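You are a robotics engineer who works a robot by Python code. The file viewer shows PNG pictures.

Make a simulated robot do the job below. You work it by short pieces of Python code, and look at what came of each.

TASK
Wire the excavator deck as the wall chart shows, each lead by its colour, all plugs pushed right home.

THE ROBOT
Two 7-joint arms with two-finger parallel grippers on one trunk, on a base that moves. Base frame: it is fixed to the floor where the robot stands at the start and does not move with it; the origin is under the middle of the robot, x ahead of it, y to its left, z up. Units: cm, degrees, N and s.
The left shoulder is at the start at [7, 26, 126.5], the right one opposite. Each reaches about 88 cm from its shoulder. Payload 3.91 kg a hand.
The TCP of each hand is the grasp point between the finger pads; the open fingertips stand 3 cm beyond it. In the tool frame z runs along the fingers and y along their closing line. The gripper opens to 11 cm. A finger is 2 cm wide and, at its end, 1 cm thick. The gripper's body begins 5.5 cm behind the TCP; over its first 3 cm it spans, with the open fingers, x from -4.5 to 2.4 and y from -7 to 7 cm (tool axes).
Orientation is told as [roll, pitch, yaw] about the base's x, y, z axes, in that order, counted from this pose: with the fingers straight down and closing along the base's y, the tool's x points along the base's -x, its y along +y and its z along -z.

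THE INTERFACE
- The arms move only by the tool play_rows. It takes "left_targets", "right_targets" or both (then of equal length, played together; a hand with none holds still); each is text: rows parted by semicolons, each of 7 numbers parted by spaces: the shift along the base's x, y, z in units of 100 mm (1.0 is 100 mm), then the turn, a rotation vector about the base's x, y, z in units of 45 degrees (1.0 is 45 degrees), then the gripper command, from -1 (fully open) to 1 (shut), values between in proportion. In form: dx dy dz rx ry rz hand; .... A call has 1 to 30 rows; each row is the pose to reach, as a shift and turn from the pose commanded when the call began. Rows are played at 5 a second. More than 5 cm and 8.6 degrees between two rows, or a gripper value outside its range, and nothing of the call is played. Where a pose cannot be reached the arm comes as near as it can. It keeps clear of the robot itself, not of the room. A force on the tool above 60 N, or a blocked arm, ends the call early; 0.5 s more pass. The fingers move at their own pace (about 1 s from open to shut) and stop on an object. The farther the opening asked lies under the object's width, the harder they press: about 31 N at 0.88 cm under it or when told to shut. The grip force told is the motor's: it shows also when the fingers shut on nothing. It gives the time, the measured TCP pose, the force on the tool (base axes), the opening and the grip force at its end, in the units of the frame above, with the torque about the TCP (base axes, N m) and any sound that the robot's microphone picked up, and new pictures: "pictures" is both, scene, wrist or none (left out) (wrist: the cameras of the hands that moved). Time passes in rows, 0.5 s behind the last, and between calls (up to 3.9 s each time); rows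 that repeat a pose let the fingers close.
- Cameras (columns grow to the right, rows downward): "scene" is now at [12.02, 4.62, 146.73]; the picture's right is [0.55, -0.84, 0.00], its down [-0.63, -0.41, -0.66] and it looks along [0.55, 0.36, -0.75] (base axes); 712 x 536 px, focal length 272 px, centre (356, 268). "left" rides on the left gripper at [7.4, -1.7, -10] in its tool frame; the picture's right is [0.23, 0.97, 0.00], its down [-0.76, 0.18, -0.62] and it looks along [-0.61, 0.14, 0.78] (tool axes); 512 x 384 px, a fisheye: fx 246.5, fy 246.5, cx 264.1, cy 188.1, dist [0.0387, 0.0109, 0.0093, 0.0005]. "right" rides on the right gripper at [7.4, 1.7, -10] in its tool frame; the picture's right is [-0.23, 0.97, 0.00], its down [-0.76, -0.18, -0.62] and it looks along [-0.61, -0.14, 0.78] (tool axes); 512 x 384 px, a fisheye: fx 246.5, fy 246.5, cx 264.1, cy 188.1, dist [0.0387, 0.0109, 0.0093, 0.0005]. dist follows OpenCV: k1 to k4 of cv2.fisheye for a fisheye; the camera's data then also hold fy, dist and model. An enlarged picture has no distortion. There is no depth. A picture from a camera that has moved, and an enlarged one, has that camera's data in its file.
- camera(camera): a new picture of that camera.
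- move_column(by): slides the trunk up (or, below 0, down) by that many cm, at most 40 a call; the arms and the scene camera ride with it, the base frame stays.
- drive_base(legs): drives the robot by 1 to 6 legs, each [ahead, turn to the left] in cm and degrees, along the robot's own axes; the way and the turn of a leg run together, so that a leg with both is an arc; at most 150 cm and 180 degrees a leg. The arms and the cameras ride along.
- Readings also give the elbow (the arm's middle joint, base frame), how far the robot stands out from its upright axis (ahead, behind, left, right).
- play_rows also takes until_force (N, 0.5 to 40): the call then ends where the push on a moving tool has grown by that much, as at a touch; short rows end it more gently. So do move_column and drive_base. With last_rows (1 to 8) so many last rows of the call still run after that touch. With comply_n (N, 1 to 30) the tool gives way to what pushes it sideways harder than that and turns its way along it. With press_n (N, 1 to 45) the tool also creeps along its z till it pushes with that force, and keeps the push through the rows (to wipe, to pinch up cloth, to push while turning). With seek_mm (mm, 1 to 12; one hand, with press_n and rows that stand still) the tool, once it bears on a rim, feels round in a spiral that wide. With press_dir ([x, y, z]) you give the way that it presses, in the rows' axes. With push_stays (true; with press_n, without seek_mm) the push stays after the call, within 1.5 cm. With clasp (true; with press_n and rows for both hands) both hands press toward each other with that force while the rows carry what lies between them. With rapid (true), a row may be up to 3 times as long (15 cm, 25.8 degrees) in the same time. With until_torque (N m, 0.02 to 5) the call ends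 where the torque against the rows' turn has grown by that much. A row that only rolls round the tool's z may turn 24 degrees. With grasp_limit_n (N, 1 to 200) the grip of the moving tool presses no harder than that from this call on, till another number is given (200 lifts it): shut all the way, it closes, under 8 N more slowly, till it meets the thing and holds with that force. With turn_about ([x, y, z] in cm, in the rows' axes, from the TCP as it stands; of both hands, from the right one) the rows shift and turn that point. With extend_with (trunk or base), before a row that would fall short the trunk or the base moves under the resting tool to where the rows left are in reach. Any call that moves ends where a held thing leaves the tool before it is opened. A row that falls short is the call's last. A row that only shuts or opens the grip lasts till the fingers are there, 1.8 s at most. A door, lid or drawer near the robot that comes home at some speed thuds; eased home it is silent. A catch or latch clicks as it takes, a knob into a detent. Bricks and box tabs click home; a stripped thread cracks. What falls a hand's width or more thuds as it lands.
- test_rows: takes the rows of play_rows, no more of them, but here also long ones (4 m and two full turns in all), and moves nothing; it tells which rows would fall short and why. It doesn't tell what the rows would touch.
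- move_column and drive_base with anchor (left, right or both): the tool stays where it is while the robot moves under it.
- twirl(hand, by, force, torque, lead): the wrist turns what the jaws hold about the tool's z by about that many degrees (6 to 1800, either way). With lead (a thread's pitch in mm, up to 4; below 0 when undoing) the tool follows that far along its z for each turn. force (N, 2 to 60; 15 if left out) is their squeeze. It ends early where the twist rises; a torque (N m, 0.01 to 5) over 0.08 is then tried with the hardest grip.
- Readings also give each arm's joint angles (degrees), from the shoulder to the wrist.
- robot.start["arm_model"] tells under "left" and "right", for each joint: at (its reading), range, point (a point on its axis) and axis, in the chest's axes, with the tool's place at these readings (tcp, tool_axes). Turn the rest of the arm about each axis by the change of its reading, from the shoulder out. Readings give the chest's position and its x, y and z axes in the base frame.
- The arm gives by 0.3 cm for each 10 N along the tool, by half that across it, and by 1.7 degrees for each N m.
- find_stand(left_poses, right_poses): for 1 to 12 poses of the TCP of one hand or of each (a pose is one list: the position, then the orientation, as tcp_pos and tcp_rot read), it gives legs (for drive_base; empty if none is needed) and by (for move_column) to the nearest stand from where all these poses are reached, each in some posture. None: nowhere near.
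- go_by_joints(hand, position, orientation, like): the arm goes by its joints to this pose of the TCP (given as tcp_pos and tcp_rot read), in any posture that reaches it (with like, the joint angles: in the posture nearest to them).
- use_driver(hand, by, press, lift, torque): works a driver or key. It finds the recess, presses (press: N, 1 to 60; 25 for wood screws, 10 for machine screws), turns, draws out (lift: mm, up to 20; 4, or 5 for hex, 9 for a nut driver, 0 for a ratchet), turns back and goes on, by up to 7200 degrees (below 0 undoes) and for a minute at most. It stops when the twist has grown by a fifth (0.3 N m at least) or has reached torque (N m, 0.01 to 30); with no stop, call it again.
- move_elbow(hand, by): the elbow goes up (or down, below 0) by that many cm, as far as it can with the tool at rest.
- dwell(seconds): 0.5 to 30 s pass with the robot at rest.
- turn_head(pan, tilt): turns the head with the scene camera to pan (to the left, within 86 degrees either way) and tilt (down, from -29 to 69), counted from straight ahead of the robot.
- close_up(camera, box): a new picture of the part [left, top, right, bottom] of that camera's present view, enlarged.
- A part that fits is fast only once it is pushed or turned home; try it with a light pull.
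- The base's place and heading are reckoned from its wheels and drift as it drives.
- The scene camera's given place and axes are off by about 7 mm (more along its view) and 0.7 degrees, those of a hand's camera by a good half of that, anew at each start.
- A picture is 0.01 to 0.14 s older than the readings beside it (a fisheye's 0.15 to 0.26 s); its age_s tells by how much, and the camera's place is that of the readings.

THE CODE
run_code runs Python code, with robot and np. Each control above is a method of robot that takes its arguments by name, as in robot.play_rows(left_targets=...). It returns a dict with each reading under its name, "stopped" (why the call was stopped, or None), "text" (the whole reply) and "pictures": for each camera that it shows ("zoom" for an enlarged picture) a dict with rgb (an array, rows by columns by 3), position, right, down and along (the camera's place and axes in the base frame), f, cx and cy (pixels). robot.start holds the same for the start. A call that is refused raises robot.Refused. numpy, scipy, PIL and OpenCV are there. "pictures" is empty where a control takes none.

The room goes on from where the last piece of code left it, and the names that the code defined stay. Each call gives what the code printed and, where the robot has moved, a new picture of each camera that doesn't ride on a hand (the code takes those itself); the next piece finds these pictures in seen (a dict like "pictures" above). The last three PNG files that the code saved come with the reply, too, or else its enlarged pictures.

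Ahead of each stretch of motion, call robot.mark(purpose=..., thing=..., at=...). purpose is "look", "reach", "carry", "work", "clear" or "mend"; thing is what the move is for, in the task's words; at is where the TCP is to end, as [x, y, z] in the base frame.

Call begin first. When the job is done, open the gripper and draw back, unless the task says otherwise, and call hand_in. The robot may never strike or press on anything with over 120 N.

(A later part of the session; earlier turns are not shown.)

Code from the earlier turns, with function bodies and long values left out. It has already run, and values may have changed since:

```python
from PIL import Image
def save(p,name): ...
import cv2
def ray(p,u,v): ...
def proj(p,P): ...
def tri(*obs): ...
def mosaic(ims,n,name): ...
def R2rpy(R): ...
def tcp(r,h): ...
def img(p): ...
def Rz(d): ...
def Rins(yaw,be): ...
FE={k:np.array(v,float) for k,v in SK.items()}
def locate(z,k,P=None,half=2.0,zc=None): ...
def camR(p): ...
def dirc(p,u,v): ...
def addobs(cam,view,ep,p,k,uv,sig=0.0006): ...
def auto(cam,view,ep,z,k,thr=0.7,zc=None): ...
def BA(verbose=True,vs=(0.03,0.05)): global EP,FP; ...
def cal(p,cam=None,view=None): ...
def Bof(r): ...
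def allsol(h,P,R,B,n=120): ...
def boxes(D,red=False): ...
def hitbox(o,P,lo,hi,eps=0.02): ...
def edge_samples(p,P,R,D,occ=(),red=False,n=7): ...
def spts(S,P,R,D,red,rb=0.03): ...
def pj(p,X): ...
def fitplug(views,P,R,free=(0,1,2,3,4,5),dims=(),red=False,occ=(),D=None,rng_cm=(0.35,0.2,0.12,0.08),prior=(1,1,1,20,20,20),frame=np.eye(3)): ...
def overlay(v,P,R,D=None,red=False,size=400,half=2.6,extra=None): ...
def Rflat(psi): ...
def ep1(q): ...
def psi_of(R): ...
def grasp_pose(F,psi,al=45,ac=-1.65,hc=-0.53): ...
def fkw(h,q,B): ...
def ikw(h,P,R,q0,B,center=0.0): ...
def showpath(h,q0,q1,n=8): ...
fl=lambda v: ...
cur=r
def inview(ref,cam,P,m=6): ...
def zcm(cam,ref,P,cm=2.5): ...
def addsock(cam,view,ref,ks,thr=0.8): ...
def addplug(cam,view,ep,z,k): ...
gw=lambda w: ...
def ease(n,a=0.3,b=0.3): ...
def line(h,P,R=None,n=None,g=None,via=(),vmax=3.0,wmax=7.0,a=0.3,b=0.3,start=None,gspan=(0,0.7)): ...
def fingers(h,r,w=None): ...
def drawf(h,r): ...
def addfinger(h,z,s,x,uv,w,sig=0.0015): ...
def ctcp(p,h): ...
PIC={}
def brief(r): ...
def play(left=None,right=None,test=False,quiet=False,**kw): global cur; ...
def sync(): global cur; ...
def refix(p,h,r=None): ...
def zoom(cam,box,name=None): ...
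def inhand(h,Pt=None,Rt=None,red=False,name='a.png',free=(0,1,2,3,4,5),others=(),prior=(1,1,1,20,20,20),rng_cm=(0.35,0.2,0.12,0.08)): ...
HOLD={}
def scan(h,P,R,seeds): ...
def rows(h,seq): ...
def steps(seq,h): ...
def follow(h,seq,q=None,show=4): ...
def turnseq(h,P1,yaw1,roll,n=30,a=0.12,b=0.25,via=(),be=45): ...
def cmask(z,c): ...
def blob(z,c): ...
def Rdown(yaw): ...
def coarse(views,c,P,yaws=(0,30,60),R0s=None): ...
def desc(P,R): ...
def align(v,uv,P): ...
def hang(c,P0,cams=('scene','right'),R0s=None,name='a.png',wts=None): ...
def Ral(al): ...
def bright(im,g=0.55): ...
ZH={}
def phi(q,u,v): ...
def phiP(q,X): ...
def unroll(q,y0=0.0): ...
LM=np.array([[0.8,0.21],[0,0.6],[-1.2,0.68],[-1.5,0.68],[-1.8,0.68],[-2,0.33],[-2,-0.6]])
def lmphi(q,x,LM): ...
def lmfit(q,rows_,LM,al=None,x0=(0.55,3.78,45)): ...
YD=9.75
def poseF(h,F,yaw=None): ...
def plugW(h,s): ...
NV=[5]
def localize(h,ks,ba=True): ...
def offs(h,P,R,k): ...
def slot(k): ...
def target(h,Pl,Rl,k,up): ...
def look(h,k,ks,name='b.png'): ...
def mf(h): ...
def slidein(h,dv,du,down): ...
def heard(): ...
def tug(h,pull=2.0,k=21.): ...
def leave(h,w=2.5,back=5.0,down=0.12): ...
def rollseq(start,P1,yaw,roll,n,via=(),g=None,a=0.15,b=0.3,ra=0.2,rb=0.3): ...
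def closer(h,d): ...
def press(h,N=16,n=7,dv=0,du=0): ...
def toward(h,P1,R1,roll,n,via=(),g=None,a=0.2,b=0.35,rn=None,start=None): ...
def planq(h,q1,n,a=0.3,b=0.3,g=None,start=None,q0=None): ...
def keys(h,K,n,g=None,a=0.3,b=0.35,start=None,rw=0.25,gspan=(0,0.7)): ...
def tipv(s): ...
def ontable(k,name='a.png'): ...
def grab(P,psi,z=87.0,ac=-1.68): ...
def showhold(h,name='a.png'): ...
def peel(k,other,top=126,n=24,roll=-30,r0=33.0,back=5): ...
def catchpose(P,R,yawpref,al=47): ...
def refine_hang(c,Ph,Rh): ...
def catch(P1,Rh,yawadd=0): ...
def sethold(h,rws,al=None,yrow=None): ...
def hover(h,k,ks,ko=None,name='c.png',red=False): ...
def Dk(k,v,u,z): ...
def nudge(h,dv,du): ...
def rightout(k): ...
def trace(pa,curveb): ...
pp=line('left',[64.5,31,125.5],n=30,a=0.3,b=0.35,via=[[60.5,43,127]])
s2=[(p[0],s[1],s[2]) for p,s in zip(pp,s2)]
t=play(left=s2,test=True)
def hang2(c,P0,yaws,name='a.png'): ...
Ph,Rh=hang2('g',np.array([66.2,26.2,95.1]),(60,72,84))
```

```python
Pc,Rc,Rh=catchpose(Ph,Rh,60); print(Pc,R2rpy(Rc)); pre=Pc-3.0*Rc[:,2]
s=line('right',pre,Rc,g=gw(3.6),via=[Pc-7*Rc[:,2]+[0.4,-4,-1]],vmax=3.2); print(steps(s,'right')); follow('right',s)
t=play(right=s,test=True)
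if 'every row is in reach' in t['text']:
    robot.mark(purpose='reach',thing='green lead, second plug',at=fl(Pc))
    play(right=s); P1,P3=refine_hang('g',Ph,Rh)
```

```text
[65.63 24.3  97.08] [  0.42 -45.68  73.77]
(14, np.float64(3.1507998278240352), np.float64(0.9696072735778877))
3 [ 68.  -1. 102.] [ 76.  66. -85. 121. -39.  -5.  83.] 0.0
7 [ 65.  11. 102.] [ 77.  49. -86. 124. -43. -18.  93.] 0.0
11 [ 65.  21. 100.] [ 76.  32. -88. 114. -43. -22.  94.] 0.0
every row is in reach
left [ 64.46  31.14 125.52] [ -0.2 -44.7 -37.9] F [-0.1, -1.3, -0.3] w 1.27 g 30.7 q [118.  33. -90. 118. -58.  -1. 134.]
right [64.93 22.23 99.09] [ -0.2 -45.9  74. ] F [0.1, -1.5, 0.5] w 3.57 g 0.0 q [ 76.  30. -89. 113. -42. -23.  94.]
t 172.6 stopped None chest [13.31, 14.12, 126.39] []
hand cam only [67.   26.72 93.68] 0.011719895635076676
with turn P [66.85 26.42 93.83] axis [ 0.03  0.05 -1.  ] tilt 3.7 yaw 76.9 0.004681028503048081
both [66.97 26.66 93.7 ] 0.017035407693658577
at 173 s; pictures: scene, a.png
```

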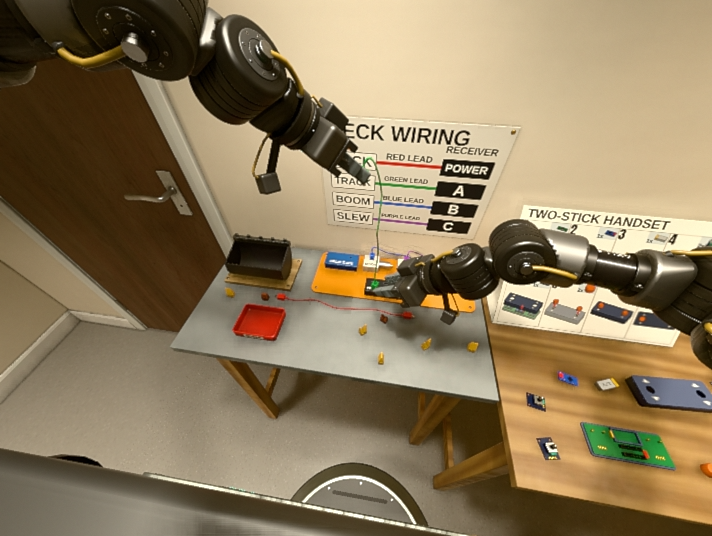

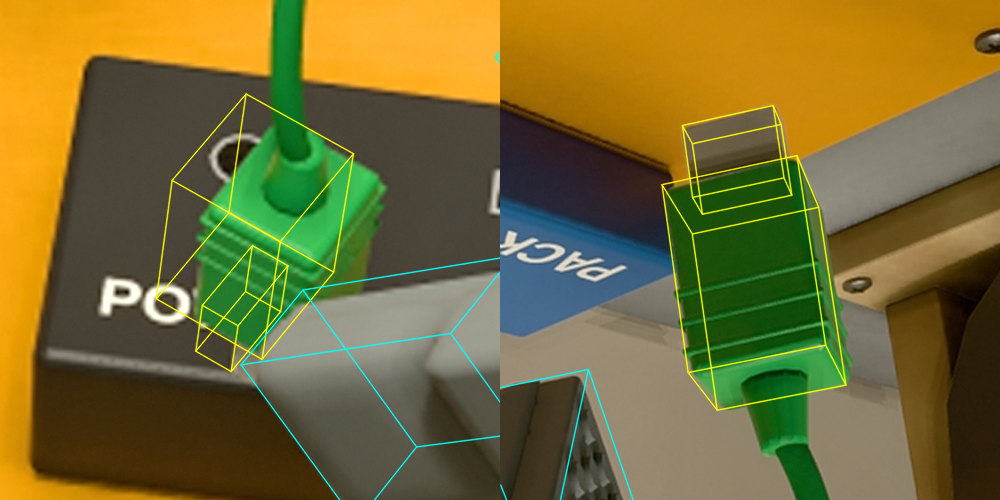

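```python
def handfit(c,P,R):
    z=cal(zcm('right',PIC['right'],P+[0,0,1],3.5)); o,d=ray(z,*blob(z,c)); C=P-R[:,0]; P=o+d*((C-o)@d)+R[:,0]
    a=fitplug([z],P,R,red=c=='r',rng_cm=(0.25,0.15,0.1,0.08),occ=fingers('right',cur),prior=(1,1,1,3,3,6)); print(desc(a[0],a[1]),round(a[4],4)); return a[0],a[1]
a=[handfit('g',np.array([66.85,26.42,93.83]),Rz(3)@Rh)[0] for _ in range(3)]
if np.ptp(np.array(a),axis=0).max()<0.3: catch(np.mean(a,0),Rh,2.5)
```

```text
P [66.86 26.44 93.82] axis [ 0.03  0.05 -1.  ] tilt 3.4 yaw 77.5 0.0046
P [66.85 26.43 93.82] axis [ 0.03  0.05 -1.  ] tilt 3.6 yaw 77.5 0.0048
P [66.85 26.43 93.82] axis [ 0.03  0.05 -1.  ] tilt 3.4 yaw 77.4 0.0053
left [ 64.47  31.17 125.51] [ -0.2 -44.7 -37.8] F [0.1, -0.2, -0.1] w 1.27 g 31.1 q [118.  33. -90. 118. -58.  -1. 134.]
right [66.34 24.41 96.87] [  0.6 -45.4  76.5] F [0.0, -0.2, 0.4] w 1.31 g 31.2 q [ 75.  26. -89. 105. -40. -18.  88.]
t 174.9 stopped None chest [13.32, 14.15, 126.39] []
at 175 s; pictures: scene, a.png
```

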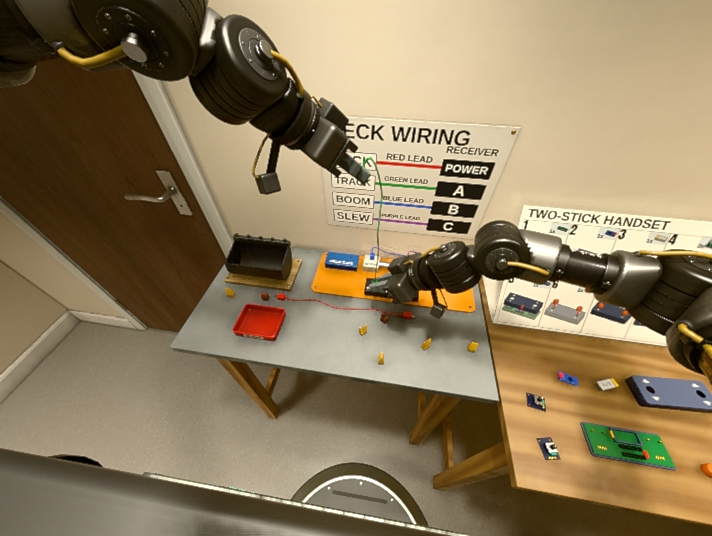

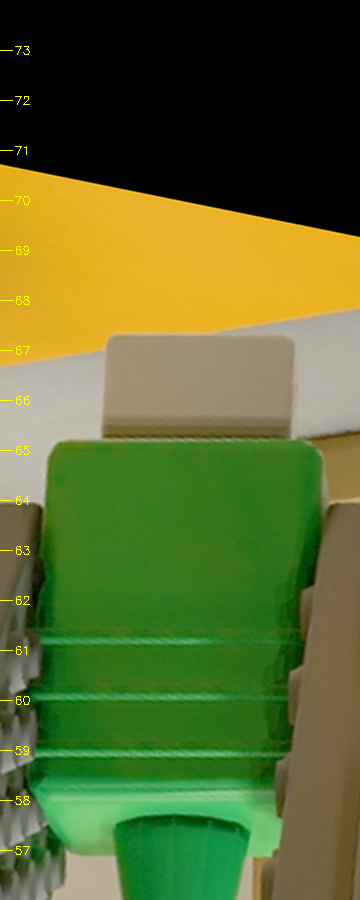

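```python
x,f,sd=lmfit(ZH['right'],[335,440,641,697,754,815,856],LM); print(x,f); HOLD['right']=(np.array([x[0],-0.03,x[1]]),Ral(x[2])); closer('right',0.04)
PL1,RL1=poseF('left',Dk('A',0,0,1.6))
sl=keys('left',[poseF('left',Dk('A',-3.5,2.2,17),-12),poseF('left',Dk('A',-0.6,0.4,5),7),(PL1,RL1)],23,a=0.25,b=0.4)
sr=keys('right',[poseF('right',[71.5,12,96],50),poseF('right',[80.5,4.5,95.5],25)],19,a=0.3,b=0.4)
print(steps(sl,'left'),steps(sr,'right')); follow('left',sl,show=6); q,_=follow('right',sr,show=6)
print([round(float(np.linalg.norm(plugW('left',a)-plugW('right',b))),1) for a,b in zip(sl,sr+[sr[-1]]*12)])
t=play(left=sl,right=sr,test=True)
s=keys('right',[poseF('right',Dk('TRACK',-0.3,-4,2.6),14),poseF('right',Dk('TRACK',0,0,1.6))],12,start=sr[-1]); follow('right',s,q);
```

```text
[ 0.84  3.51 47.29] [ 0.31 -0.64  0.29 -0.1   1.03 -1.17  0.28]
[ 0.86 -0.03  3.48]
(23, np.float64(2.2904142903083087), np.float64(3.8211334733765607)) (19, np.float64(2.1183487418369378), np.float64(4.502270845740423))
5 [ 66.  30. 119.] [113.  27. -95. 120. -59. -17. 144.] 0.0
11 [ 69.  27. 106.] [ 101.   11. -105.  112.  -64.  -39.  167.] 0.0
17 [72. 25. 95.] [ 77.   3. -93.  90. -79. -58. 169.] 0.0
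5 [67. 18. 98.] [ 76.  35. -89. 114. -44. -26.  98.] 0.0
11 [73.  8. 99.] [ 79.  44. -89. 115. -50. -35. 117.] 0.0
17 [79.  4. 99.] [ 79.  43. -89. 107. -52. -39. 124.] 0.0
[28.6, 28.0, 27.0, 25.7, 24.1, 22.4, 21.0, 19.9, 19.2, 18.9, 18.9, 19.2, 19.7, 20.1, 20.6, 21.1, 21.6, 21.9, 22.1, 22.2, 22.3, 22.3, 22.3]
every row is in reach
3 [82.  4. 96.] [ 77.  39. -89.  98. -48. -40. 122.] 0.0
7 [85.  8. 92.] [ 74.  30. -90.  86. -46. -44. 125.] 0.0
11 [84. 11. 92.] [ 73.  24. -89.  83. -50. -48. 131.] 0.0
at 175 s; pictures: scene
```

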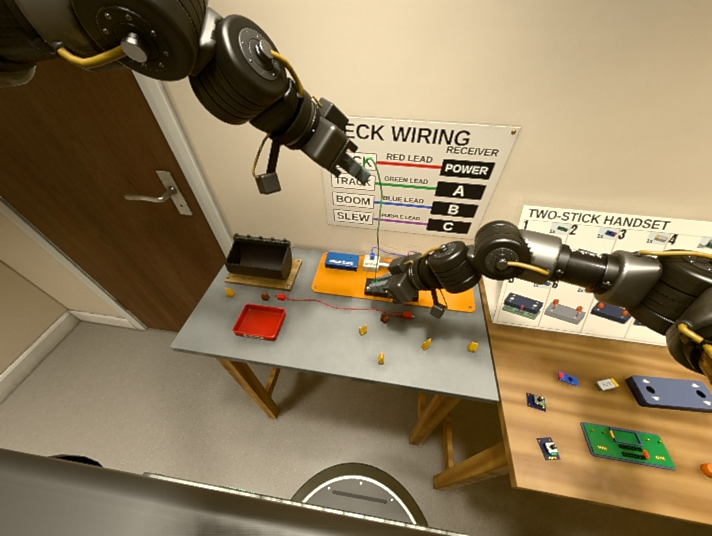

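```python
robot.mark(purpose='carry',thing='green plug to receiver socket A',at=fl(PL1))
play(left=sl,right=sr)
mosaic([PIC['left']['rgb'],PIC['right']['rgb']],2,'b.png'); zoom('scene',[320,200,520,350],'a.png')
d=hover('left','A',('PACK','POWER','A','TRACK'),('POWER','A','TRACK'))
```

```text
left [72.3  24.53 91.6 ] [ -0.2 -45.    9.6] F [0.1, 0.3, 0.3] w 1.27 g 30.8 q [ 76.   1. -97.  86. -72. -58. 168.]
right [78.92  3.76 98.77] [  0.2 -42.8  24.9] F [-0.7, 0.3, 0.4] w 1.31 g 31.0 q [ 79.  43. -88. 108. -52. -39. 124.]
t 180.0 stopped None chest [13.52, 14.2, 126.41] []
L39 PACK 0.89 [80.81 37.49 87.02] | L39 POWER 0.91 [73.88 28.43 87.01] | L39 A 0.65 [74.49 24.91 87.01] | L39 TRACK 0.94 [85.86 11.36 87.03] | 
L39 view corr [-0.05  0.03 -0.05 -0.06  0.02  0.03] res mrad [np.float64(0.2), np.float64(0.1), np.float64(0.0)]
R40 POWER 0.87 [74.01 28.65 87.01] | R40 A 0.55 [74.62 25.08 87.02] | R40 TRACK 0.96 [86.1  11.35 87.03] | 
R40 view corr [-0.07 -0.01 -0.02  0.01 -0.   -0.05] res mrad [np.float64(0.1), np.float64(0.1)]
tip - socket (to wall, left, up) [-0.05 -0.05  0.74] rot err [-0.09 -0.04 -0.31]
at 180 s; pictures: scene, b.png, a.png, c.png
```

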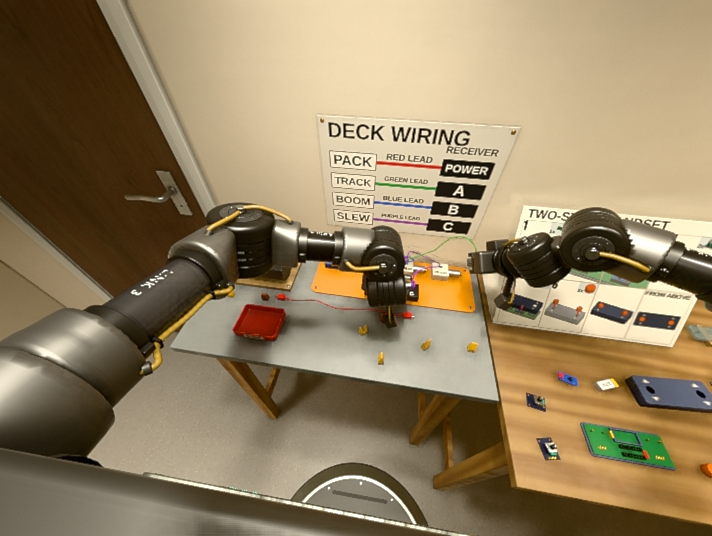

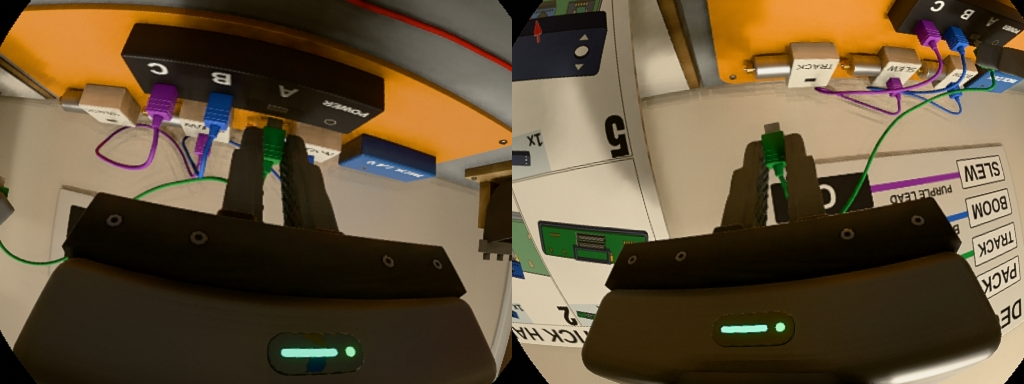

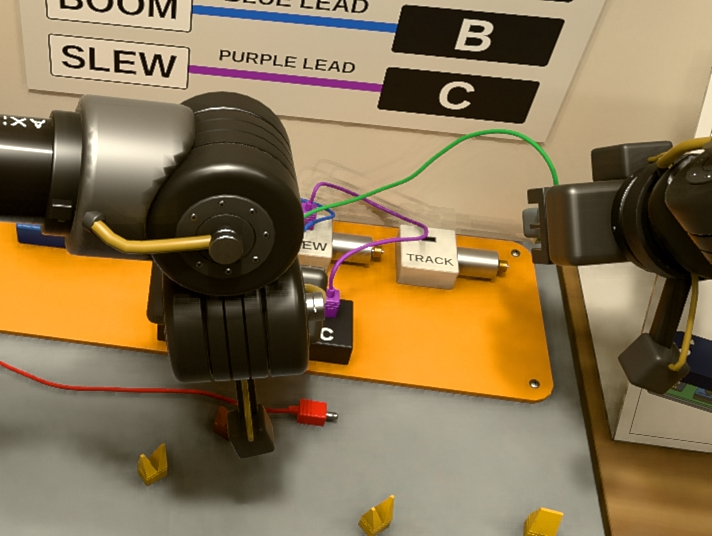

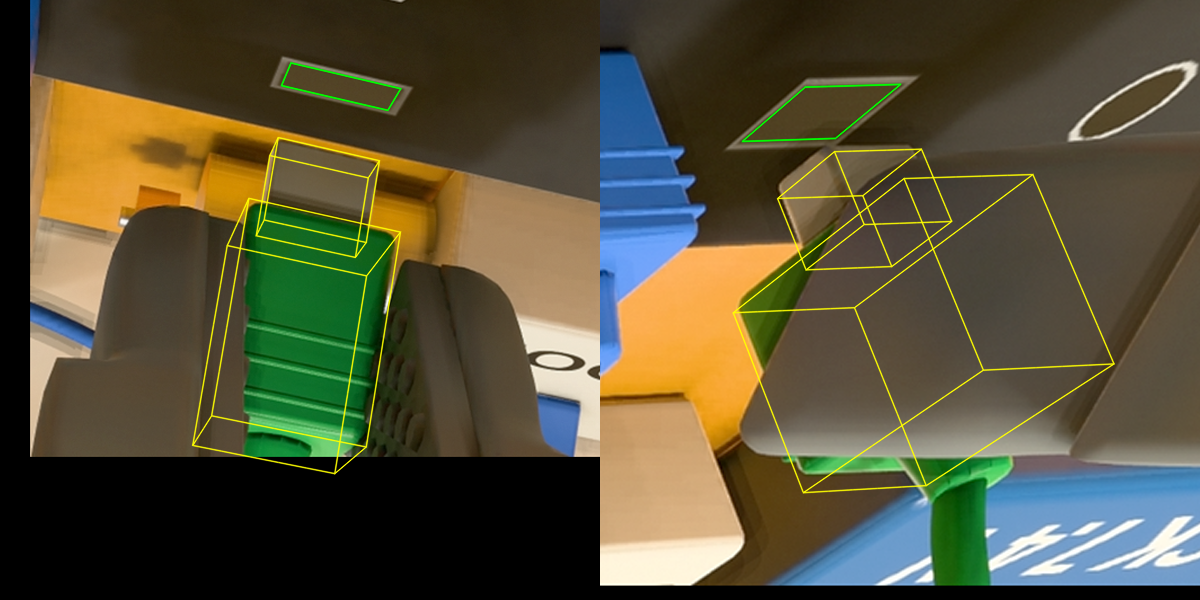

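```python
robot.mark(purpose='work',thing='push the green plug into receiver socket A',at=fl(tcp(cur,'left')[0]+[0,0,-1.55]))
slidein('left',0.03,0.02,1.0)
ks=('PACK','POWER','TRACK')
Pl,Rl=look('left','A',ks,'a.png')
dd=Rz(-YD)@(Pl+Rl@HOLD['left'][0]-FE['A'])
if abs(dd[0])<0.11 and abs(dd[1])<0.09:
    press('left',n=9,dv=-dd[0]/2,du=-dd[1]/2); Pl,Rl=look('left','A',ks,'b.png')
    if heard()==['heard: snap']:
        tug('left',pull=2.5,k=19); Pl,Rl=look('left','A',ks,'c.png')
```

```text
slide [ 0.04 -0.16 -0.64] [-0.1, 0.0, -0.3] stopped in row 8 (left hand): the force on the tool changed by as much as was asked; the commanded pose now lies on the row's line, as far along as the tool got []
L41 PACK 0.91 [81.18 37.71 87.02] | L41 POWER 0.91 [74.07 28.42 87.02] | L41 TRACK 0.93 [86.29 11.05 87.04] | 
L41 view corr [ 0.09 -0.02  0.03  0.01  0.02  0.03] res mrad [np.float64(0.1), np.float64(0.1), np.float64(0.1)]
tip - socket (to wall, left, up) [ 0.02 -0.08 -0.  ] rot err [-0.07  0.01 -0.31]
press [-0.04  0.11 -0.85] [-3.7, 1.6, 16.1] None ['heard: snap']
L42 PACK 0.87 [81.14 37.77 87.02] | L42 POWER 0.9 [74.07 28.5  87.02] | L42 TRACK 0.92 [86.13 11.26 87.04] | 
L42 view corr [ 0.03 -0.02 -0.05 -0.   -0.06 -0.03] res mrad [np.float64(0.2), np.float64(0.2), np.float64(0.1)]
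tip - socket (to wall, left, up) [ 0.   -0.05 -0.79] rot err [-0.11 -0.92 -0.14]
tug 0.98 [0.04 0.05 0.1 ] [-0.23 -1.93 -7.35] None []
L43 PACK 0.89 [81.14 37.8  87.02] | L43 POWER 0.91 [74.04 28.51 87.02] | L43 TRACK 0.93 [86.15 11.23 87.04] | 
L43 view corr [ 0.   -0.02 -0.    0.01 -0.03 -0.02] res mrad [np.float64(0.1), np.float64(0.1), np.float64(0.0)]
tip - socket (to wall, left, up) [-0.   -0.03 -0.76] rot err [-0.19  0.47 -0.38]
at 185 s; pictures: scene, a.png, b.png, c.png
```

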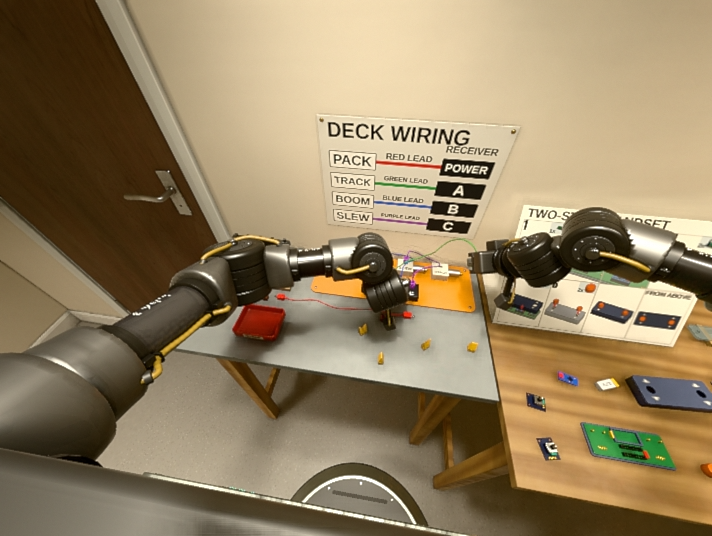

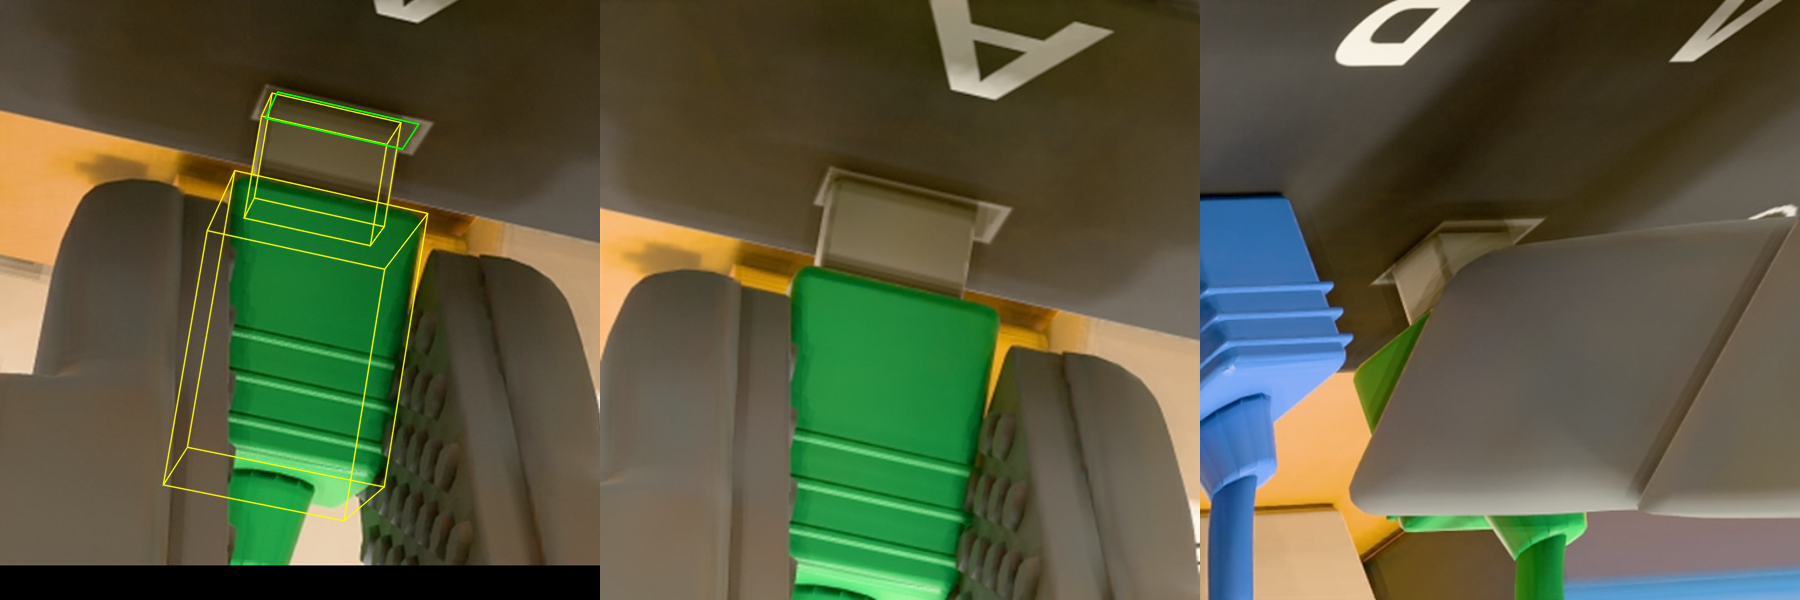

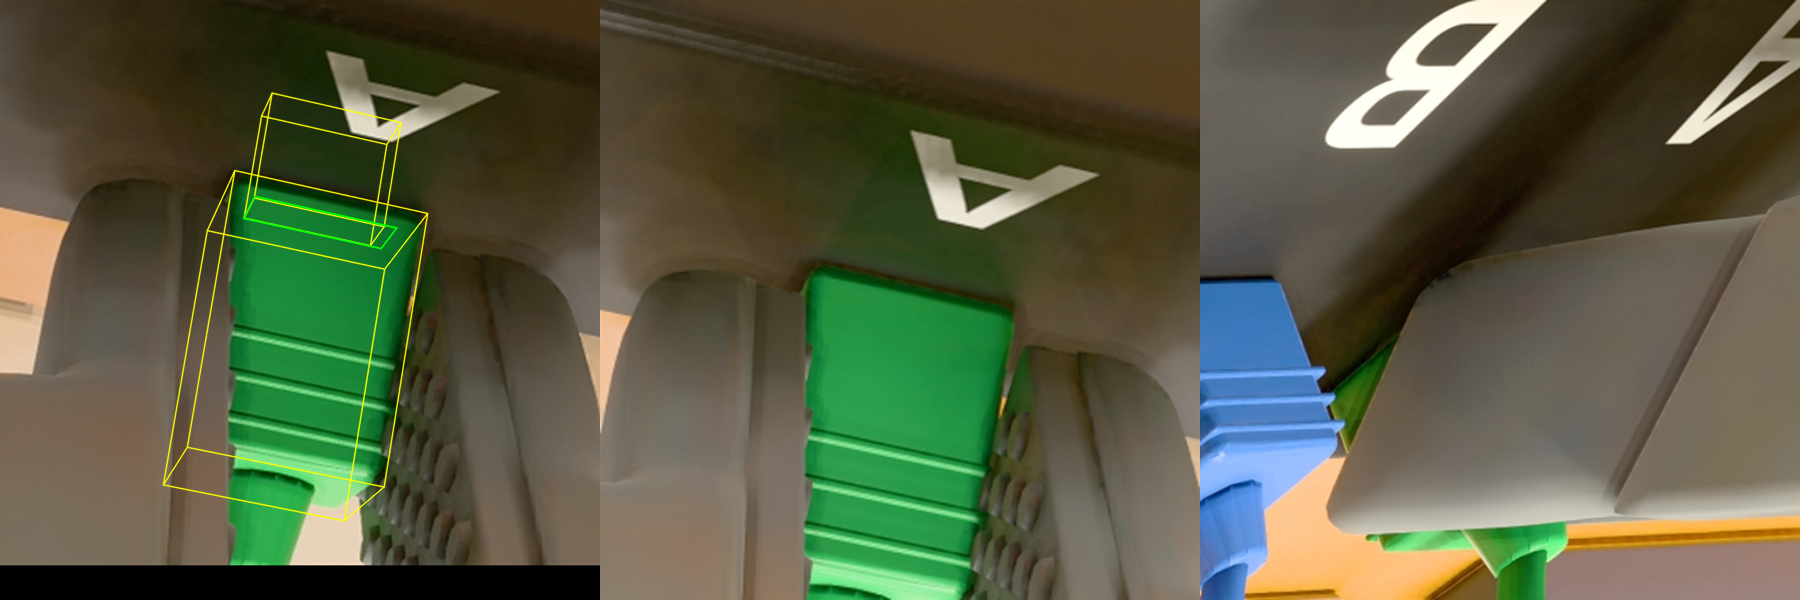

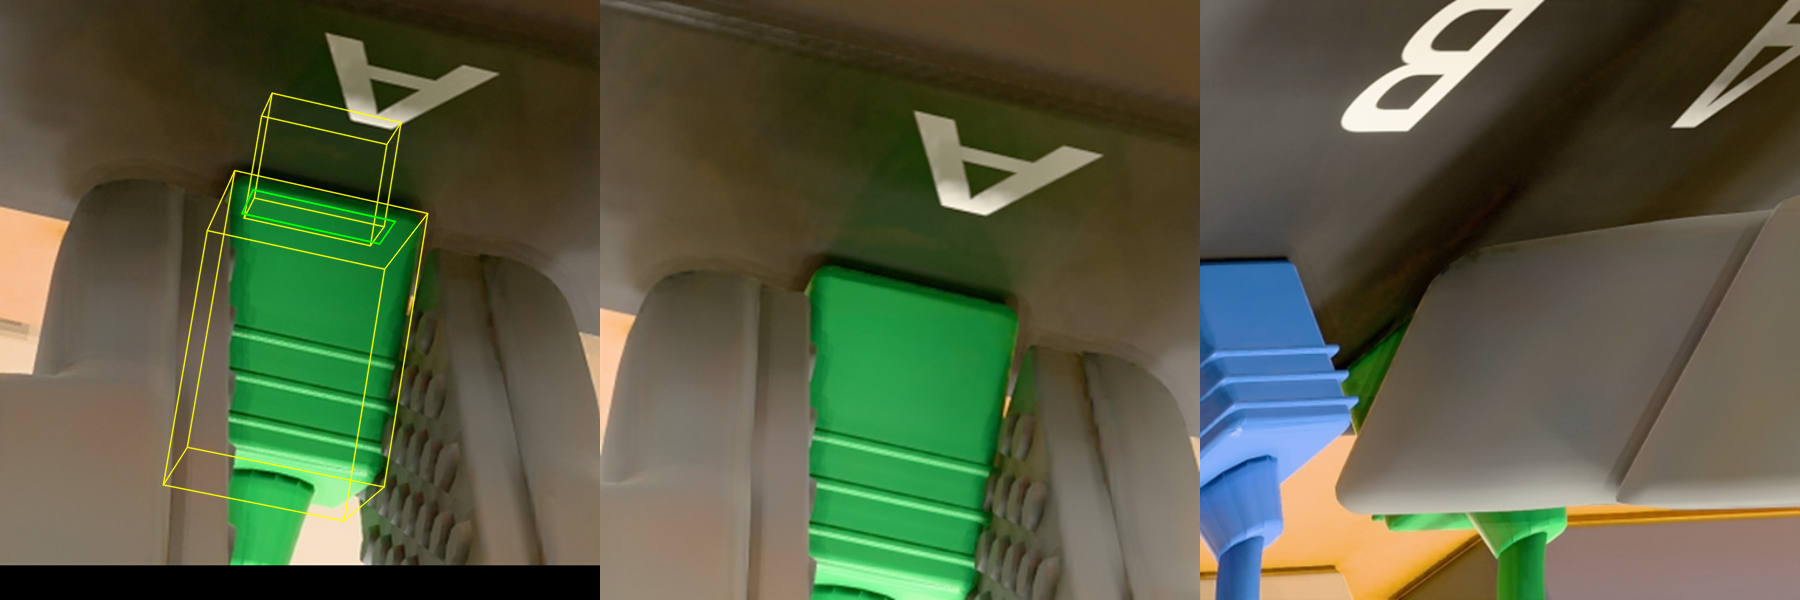

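```python
P,R=tcp(cur,'left')
play(left=[(P+[0,0,-z],R,1.0) for z in(0.3,0.6,0.85,0.92,0.92,0.92)],quiet=True); print(mf('left'),heard())
Pl,Rl=look('left','A',ks,'a.png')
def leave(h,w=2.5,back=5.0,down=0.12):
    P,R=tcp(cur,h); P=P-[0,0,down]; s=[(P,R,gw(w)),(P,R,gw(w))]
    return s+[(P-R[:,2]*back*t,R,gw(w)) for t in(0.12,0.35,0.65,1.0)]
up=max(0,mf('left')[2]-2)/26
sl=leave('left',w=2.15,down=-up,back=3.2); sl=[(sl[0][0],sl[0][1],1.0)]+sl; sl+=rollseq(sl[-1],[63,37,103],-45,90,22,via=[[67,26.5,97]],a=0.05,g=gw(2.6),ra=0.12)
PR1,RR1=poseF('right',Dk('TRACK',0,0,1.6))
P,R=tcp(cur,'right'); sr=[(P,R,1.0)]*8+keys('right',[poseF('right',Dk('TRACK',-1.5,-5.6,3.9),15),poseF('right',Dk('TRACK',-0.15,-3.2,1.9),10.5),(PR1,RR1)],22,a=0.25,b=0.5)
print(steps(sl,'left'),steps(sr,'right')); follow('left',sl,show=3); follow('right',sr,show=5)
print([round(np.linalg.norm(a[0]-b[0])) for a,b in zip(sl,sr)]); print([round(float(tipv(s)),1) for s in sl])
print([(Rz(-YD)@(plugW('right',s)-FE['TRACK'])).round(1).tolist() for s in sr[8::2]])
t=play(left=sl,right=sr,test=True)
```

```text
[-1.55 -1.18 11.34] []
L44 PACK 0.87 [80.87 37.6  87.02] | L44 POWER 0.87 [73.85 28.44 87.02] | L44 TRACK 0.92 [85.84 11.38 87.04] | 
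L44 view corr [-0.05  0.03 -0.02  0.01 -0.02 -0.  ] res mrad [np.float64(0.1), np.float64(0.1), np.float64(0.0)]
tip - socket (to wall, left, up) [ 0.01 -0.02 -0.79] rot err [-0.2  -0.85 -0.23]
(29, np.float64(1.1200000000000034), np.float64(7.209642991428808)) (30, np.float64(1.0141924161991729), np.float64(1.526128127122733))
2 [72. 25. 90.] [ 63.   4. -81.  85. -69. -70. 148.] 0.01
5 [71. 24. 92.] [ 61.   2. -74.  87. -83. -75. 156.] 0.01
6 [70. 24. 93.] [ 71.   2. -89.  90. -83. -65. 171.] 0.37
7 [70. 24. 93.] [ 72.   2. -90.  91. -83. -64. 171.] 0.46
8 [69. 25. 94.] [ 75.   3. -93.  95. -83. -61. 171.] 0.48
11 [68. 26. 96.] [ 82.   7. -99. 105. -80. -56. 157.] 0.0
14 [66. 28. 98.] [  85.   14. -100.  114.  -71.  -53.  131.] 0.0
17 [ 65.  30. 100.] [  87.   22. -100.  120.  -60.  -50.   99.] 0.0
20 [ 64.  32. 101.] [ 88.  32. -99. 123. -49. -43.  66.] 0.0
23 [ 63.  35. 102.] [ 88.  40. -99. 124. -43. -34.  38.] 0.0
26 [ 63.  37. 103.] [ 89.  44. -98. 124. -40. -28.  23.] 0.01
4 [79.  4. 99.] [ 79.  43. -88. 108. -52. -39. 125.] 0.0
9 [79.  4. 99.] [ 79.  43. -88. 107. -52. -39. 124.] 0.0
14 [82.  4. 96.] [ 77.  39. -89.  98. -49. -41. 124.] 0.02
19 [85.  6. 93.] [ 74.  31. -89.  88. -48. -45. 127.] 0.0
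24 [85. 10. 92.] [ 73.  26. -89.  84. -49. -47. 130.] 0.0
29 [84. 11. 92.] [ 73.  24. -89.  83. -50. -48. 131.] 0.0
[23, 23, 23, 23, 23, 23, 23, 23, 24, 24, 25, 25, 26, 27, 29, 30, 31, 32, 32, 33, 34, 34, 35, 35, 35, 35, 36, 36, 36]
[0.5, 0.5, 0.5, 0.2, -0.3, -1.0, -1.8, -2.0, -2.3, -2.6, -2.9, -3.1, -3.4, -3.7, -3.9, -4.2, -4.4, -4.7, -4.9, -5.0, -5.1, -5.2, -5.3, -5.5, -5.6, -5.8, -5.9, -5.9, -6.0]
[[-6.7, -5.8, 8.6], [-6.1, -5.9, 8.1], [-4.9, -6.1, 7.1], [-3.4, -6.2, 5.8], [-2.0, -5.9, 4.5], [-0.9, -5.0, 3.1], [-0.3, -3.7, 2.1], [-0.0, -2.4, 1.7], [0.0, -1.2, 1.6], [0.0, -0.4, 1.6], [0.0, -0.0, 1.6]]
left hand would fall short: row 28, 29, 30 (row 28: the arm would meet the robot's body; short by 0.4 cm and 3.0 degrees; another posture of the arm reaches the last pose; with extend_with the robot looks for a place from which the rows are in reach)
at 187 s; pictures: scene, a.png
```

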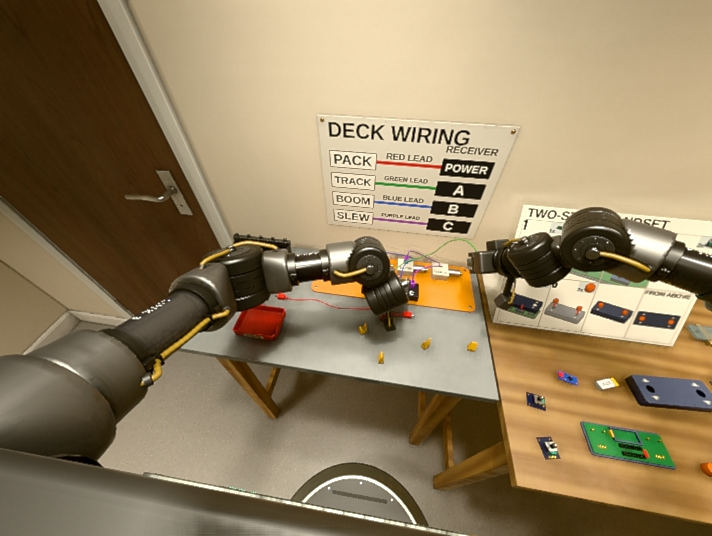

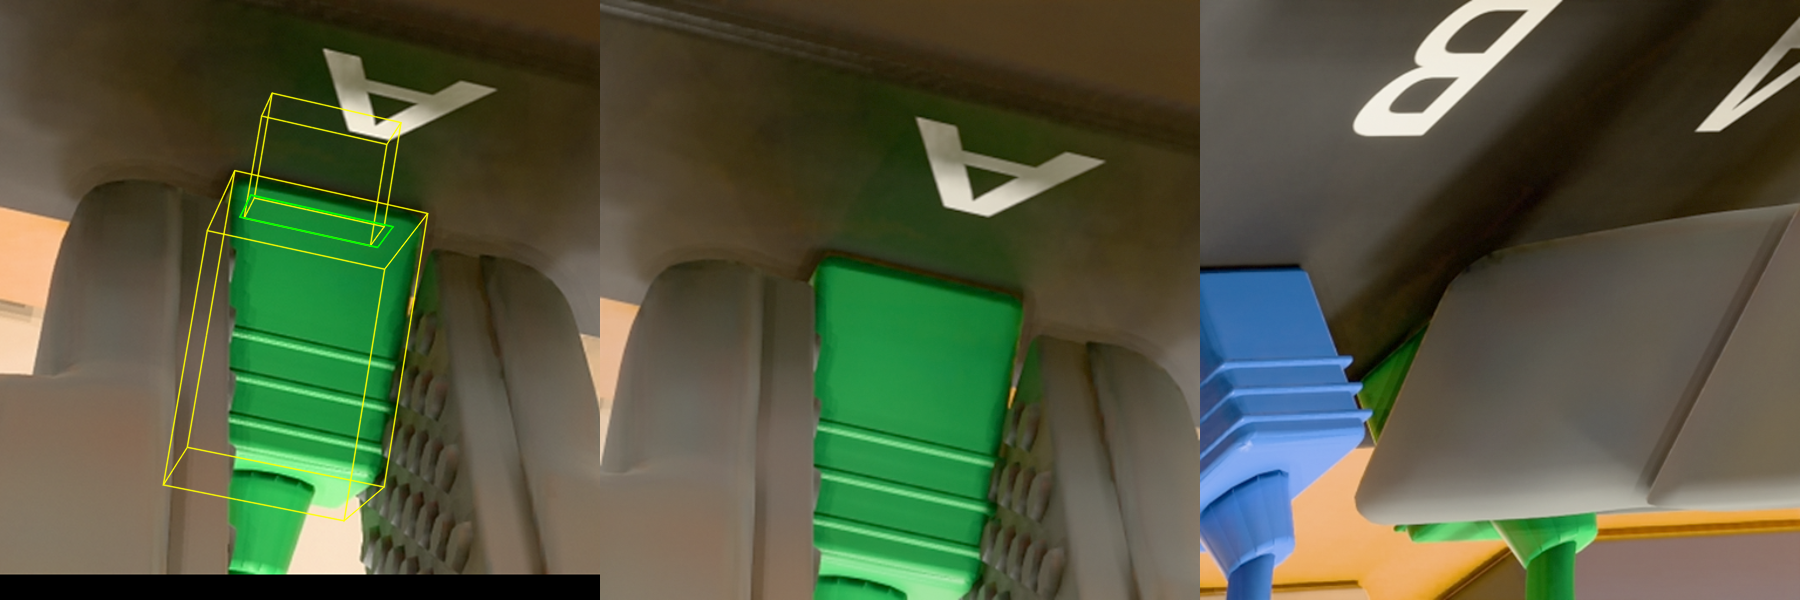

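```python
def leftout(k,up,Pend,n=22):
    sl=leave('left',w=2.15,down=-up,back=2.6); sl=[(sl[0][0],sl[0][1],1.0)]+sl; P=sl[-1][0]
    return sl+keys('left',[(P+Rz(YD)@[-1.2,2.2,1.8],Rins(-12,43)),(P+Rz(YD)@[-2.8,7,6],Rins(-28,44)@Rz(35)),(np.array(Pend),Rins(-35,45)@Rz(90))],n,g=gw(2.6),a=0.06,b=0.25,start=sl[-1],gspan=(0.4,1),rw=0.3)
sl=leftout('A',up,[64,38,103]); print(steps(sl,'left')); follow('left',sl,show=3); print([round(float(tipv(s)),1) for s in sl])
t=play(left=sl,right=sr,test=True)
```

```text
(29, np.float64(1.0614210777323336), np.float64(7.387884887419412))
2 [72. 25. 90.] [ 63.   4. -81.  85. -69. -70. 148.] 0.01
5 [71. 24. 92.] [ 61.   3. -75.  87. -80. -74. 154.] 0.0
8 [70. 25. 93.] [ 53.   7. -60.  96. -79. -75. 132.] 0.01
11 [68. 27. 95.] [ 56.  17. -62. 104. -71. -57. 112.] 0.0
14 [67. 29. 97.] [ 59.  23. -63. 109. -69. -48.  93.] 0.0
17 [66. 31. 98.] [ 61.  28. -64. 114. -67. -43.  72.] 0.0
20 [ 65.  33. 100.] [ 63.  33. -64. 117. -66. -38.  52.] 0.0
23 [ 65.  36. 102.] [ 65.  38. -64. 119. -64. -33.  31.] 0.0
26 [ 64.  38. 103.] [ 66.  42. -63. 120. -64. -29.  18.] 0.01
[0.5, 0.5, 0.5, 0.3, -0.1, -0.7, -1.3, -1.4, -1.6, -1.8, -2.1, -2.3, -2.5, -2.7, -2.9, -3.1, -3.3, -3.5, -3.7, -3.7, -3.8, -4.0, -4.1, -4.3, -4.4, -4.6, -4.7, -4.8, -4.8]
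every row is in reach
at 187 s; pictures: scene
```

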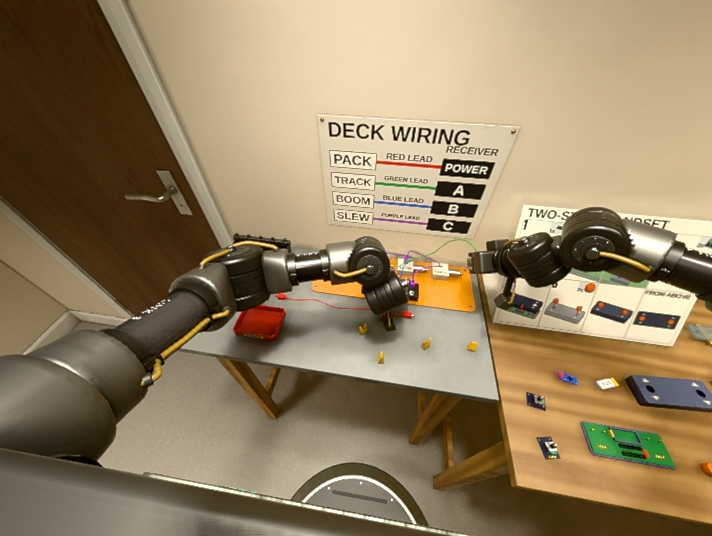

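```python
robot.mark(purpose='carry',thing='second green plug to the TRACK socket (left hand lets go of the A plug)',at=fl(PR1))
play(left=sl,right=sr)
zoom('scene',[320,200,520,350],'a.png'); mosaic([PIC['left']['rgb'],PIC['right']['rgb']],2,'b.png')
d=hover('right','TRACK',('TRACK',),('POWER','TRACK','PACK'))
```

```text
left [ 64.12  37.96 102.34] [  45.2    0.4 -124.4] F [0.0, 0.6, -0.6] w 2.61 g 0.0 q [ 69.  44. -69. 121. -59. -29.  16.]
right [84.5  10.92 91.68] [  0.1 -42.6   9.6] F [-0.6, -0.6, -1.0] w 1.31 g 30.9 q [ 73.  24. -88.  83. -51. -48. 131.]
t 193.2 stopped None chest [13.49, 14.29, 125.99] []
R45 TRACK 0.93 [85.85 11.17 87.04] | 
R45 view corr [ 0.07  0.07  0.02 -0.02  0.02  0.01] res mrad [np.float64(0.0)]
L46 POWER 0.94 [74.03 28.48 87.02] | L46 TRACK 0.93 [86.09 11.35 87.04] | 
L46 view corr [-0.04  0.03 -0.02 -0.06 -0.    0.02] res mrad [np.float64(0.1), np.float64(0.2)]
tip - socket (to wall, left, up) [ 0.19 -0.03  0.79] rot err [ 0.06  0.12 -0.13]
at 193 s; pictures: scene, a.png, b.png, c.png
```

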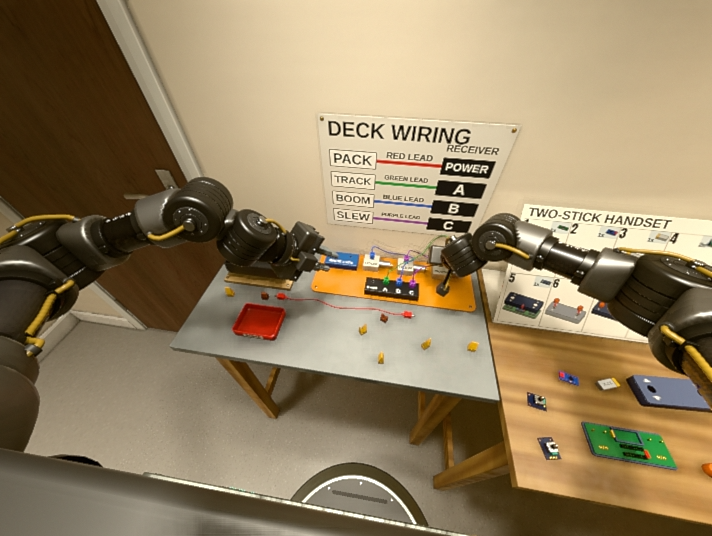

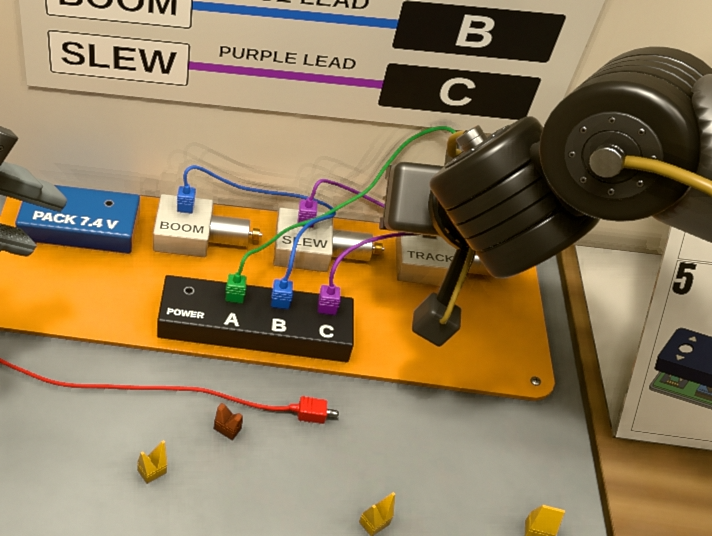

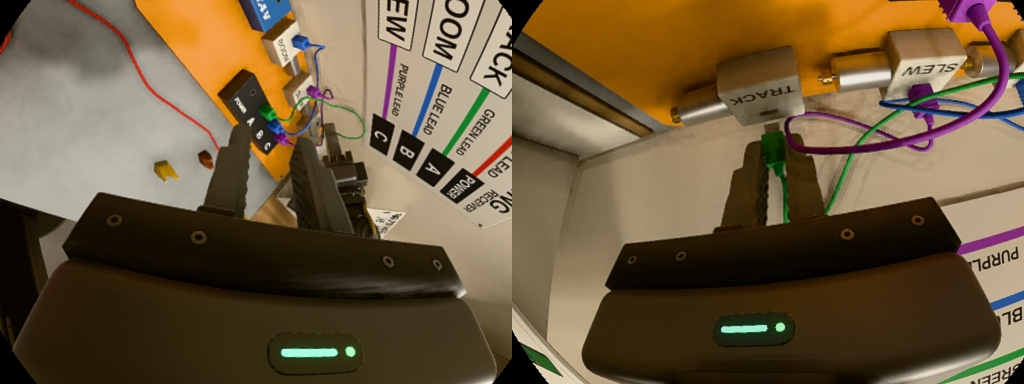

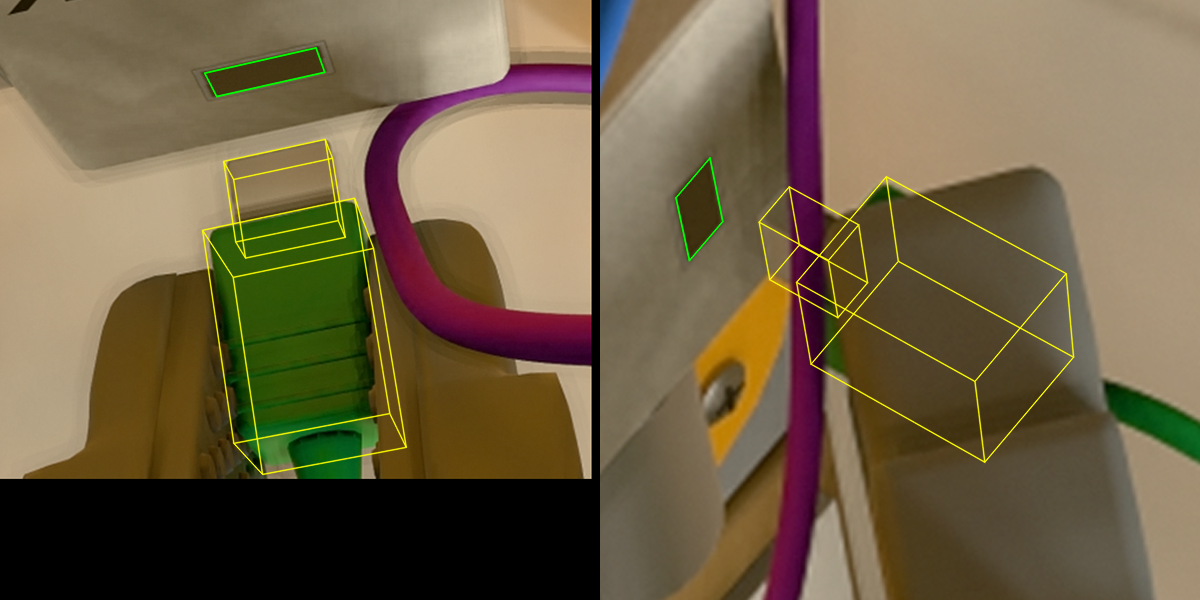

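```python
vr='R%d'%(NV[0]-1); vl='L%d'%NV[0]
za=cal(zcm('right',PIC['right'],Dk('TRACK',-1,2.2,1),4.0),view=vr); zb=cal(zcm('left',PIC['left'],Dk('TRACK',-1,2,1),4.5),view=vl); zc_=cal(zcm('scene',PIC['scene'],Dk('TRACK',-1,2,1),5))
def grid(z):
    im=bright(img(z),0.7)
    for v in range(-2,4):
        for u in range(-2,5):
            c=proj(z,Dk('TRACK',v,u,0)); cv2.circle(im,tuple(np.round(c).astype(int).tolist()),2,(255,255,0) if (u,v)!=(0,0) else (255,0,0),-1)
    return im
mosaic([cv2.resize(grid(za),(768,768)),cv2.resize(grid(zb),(768,768))],2,'a.png'); Image.fromarray(grid(zc_)).save('b.png')
```

```text
at 193 s; pictures: a.png, b.png
```

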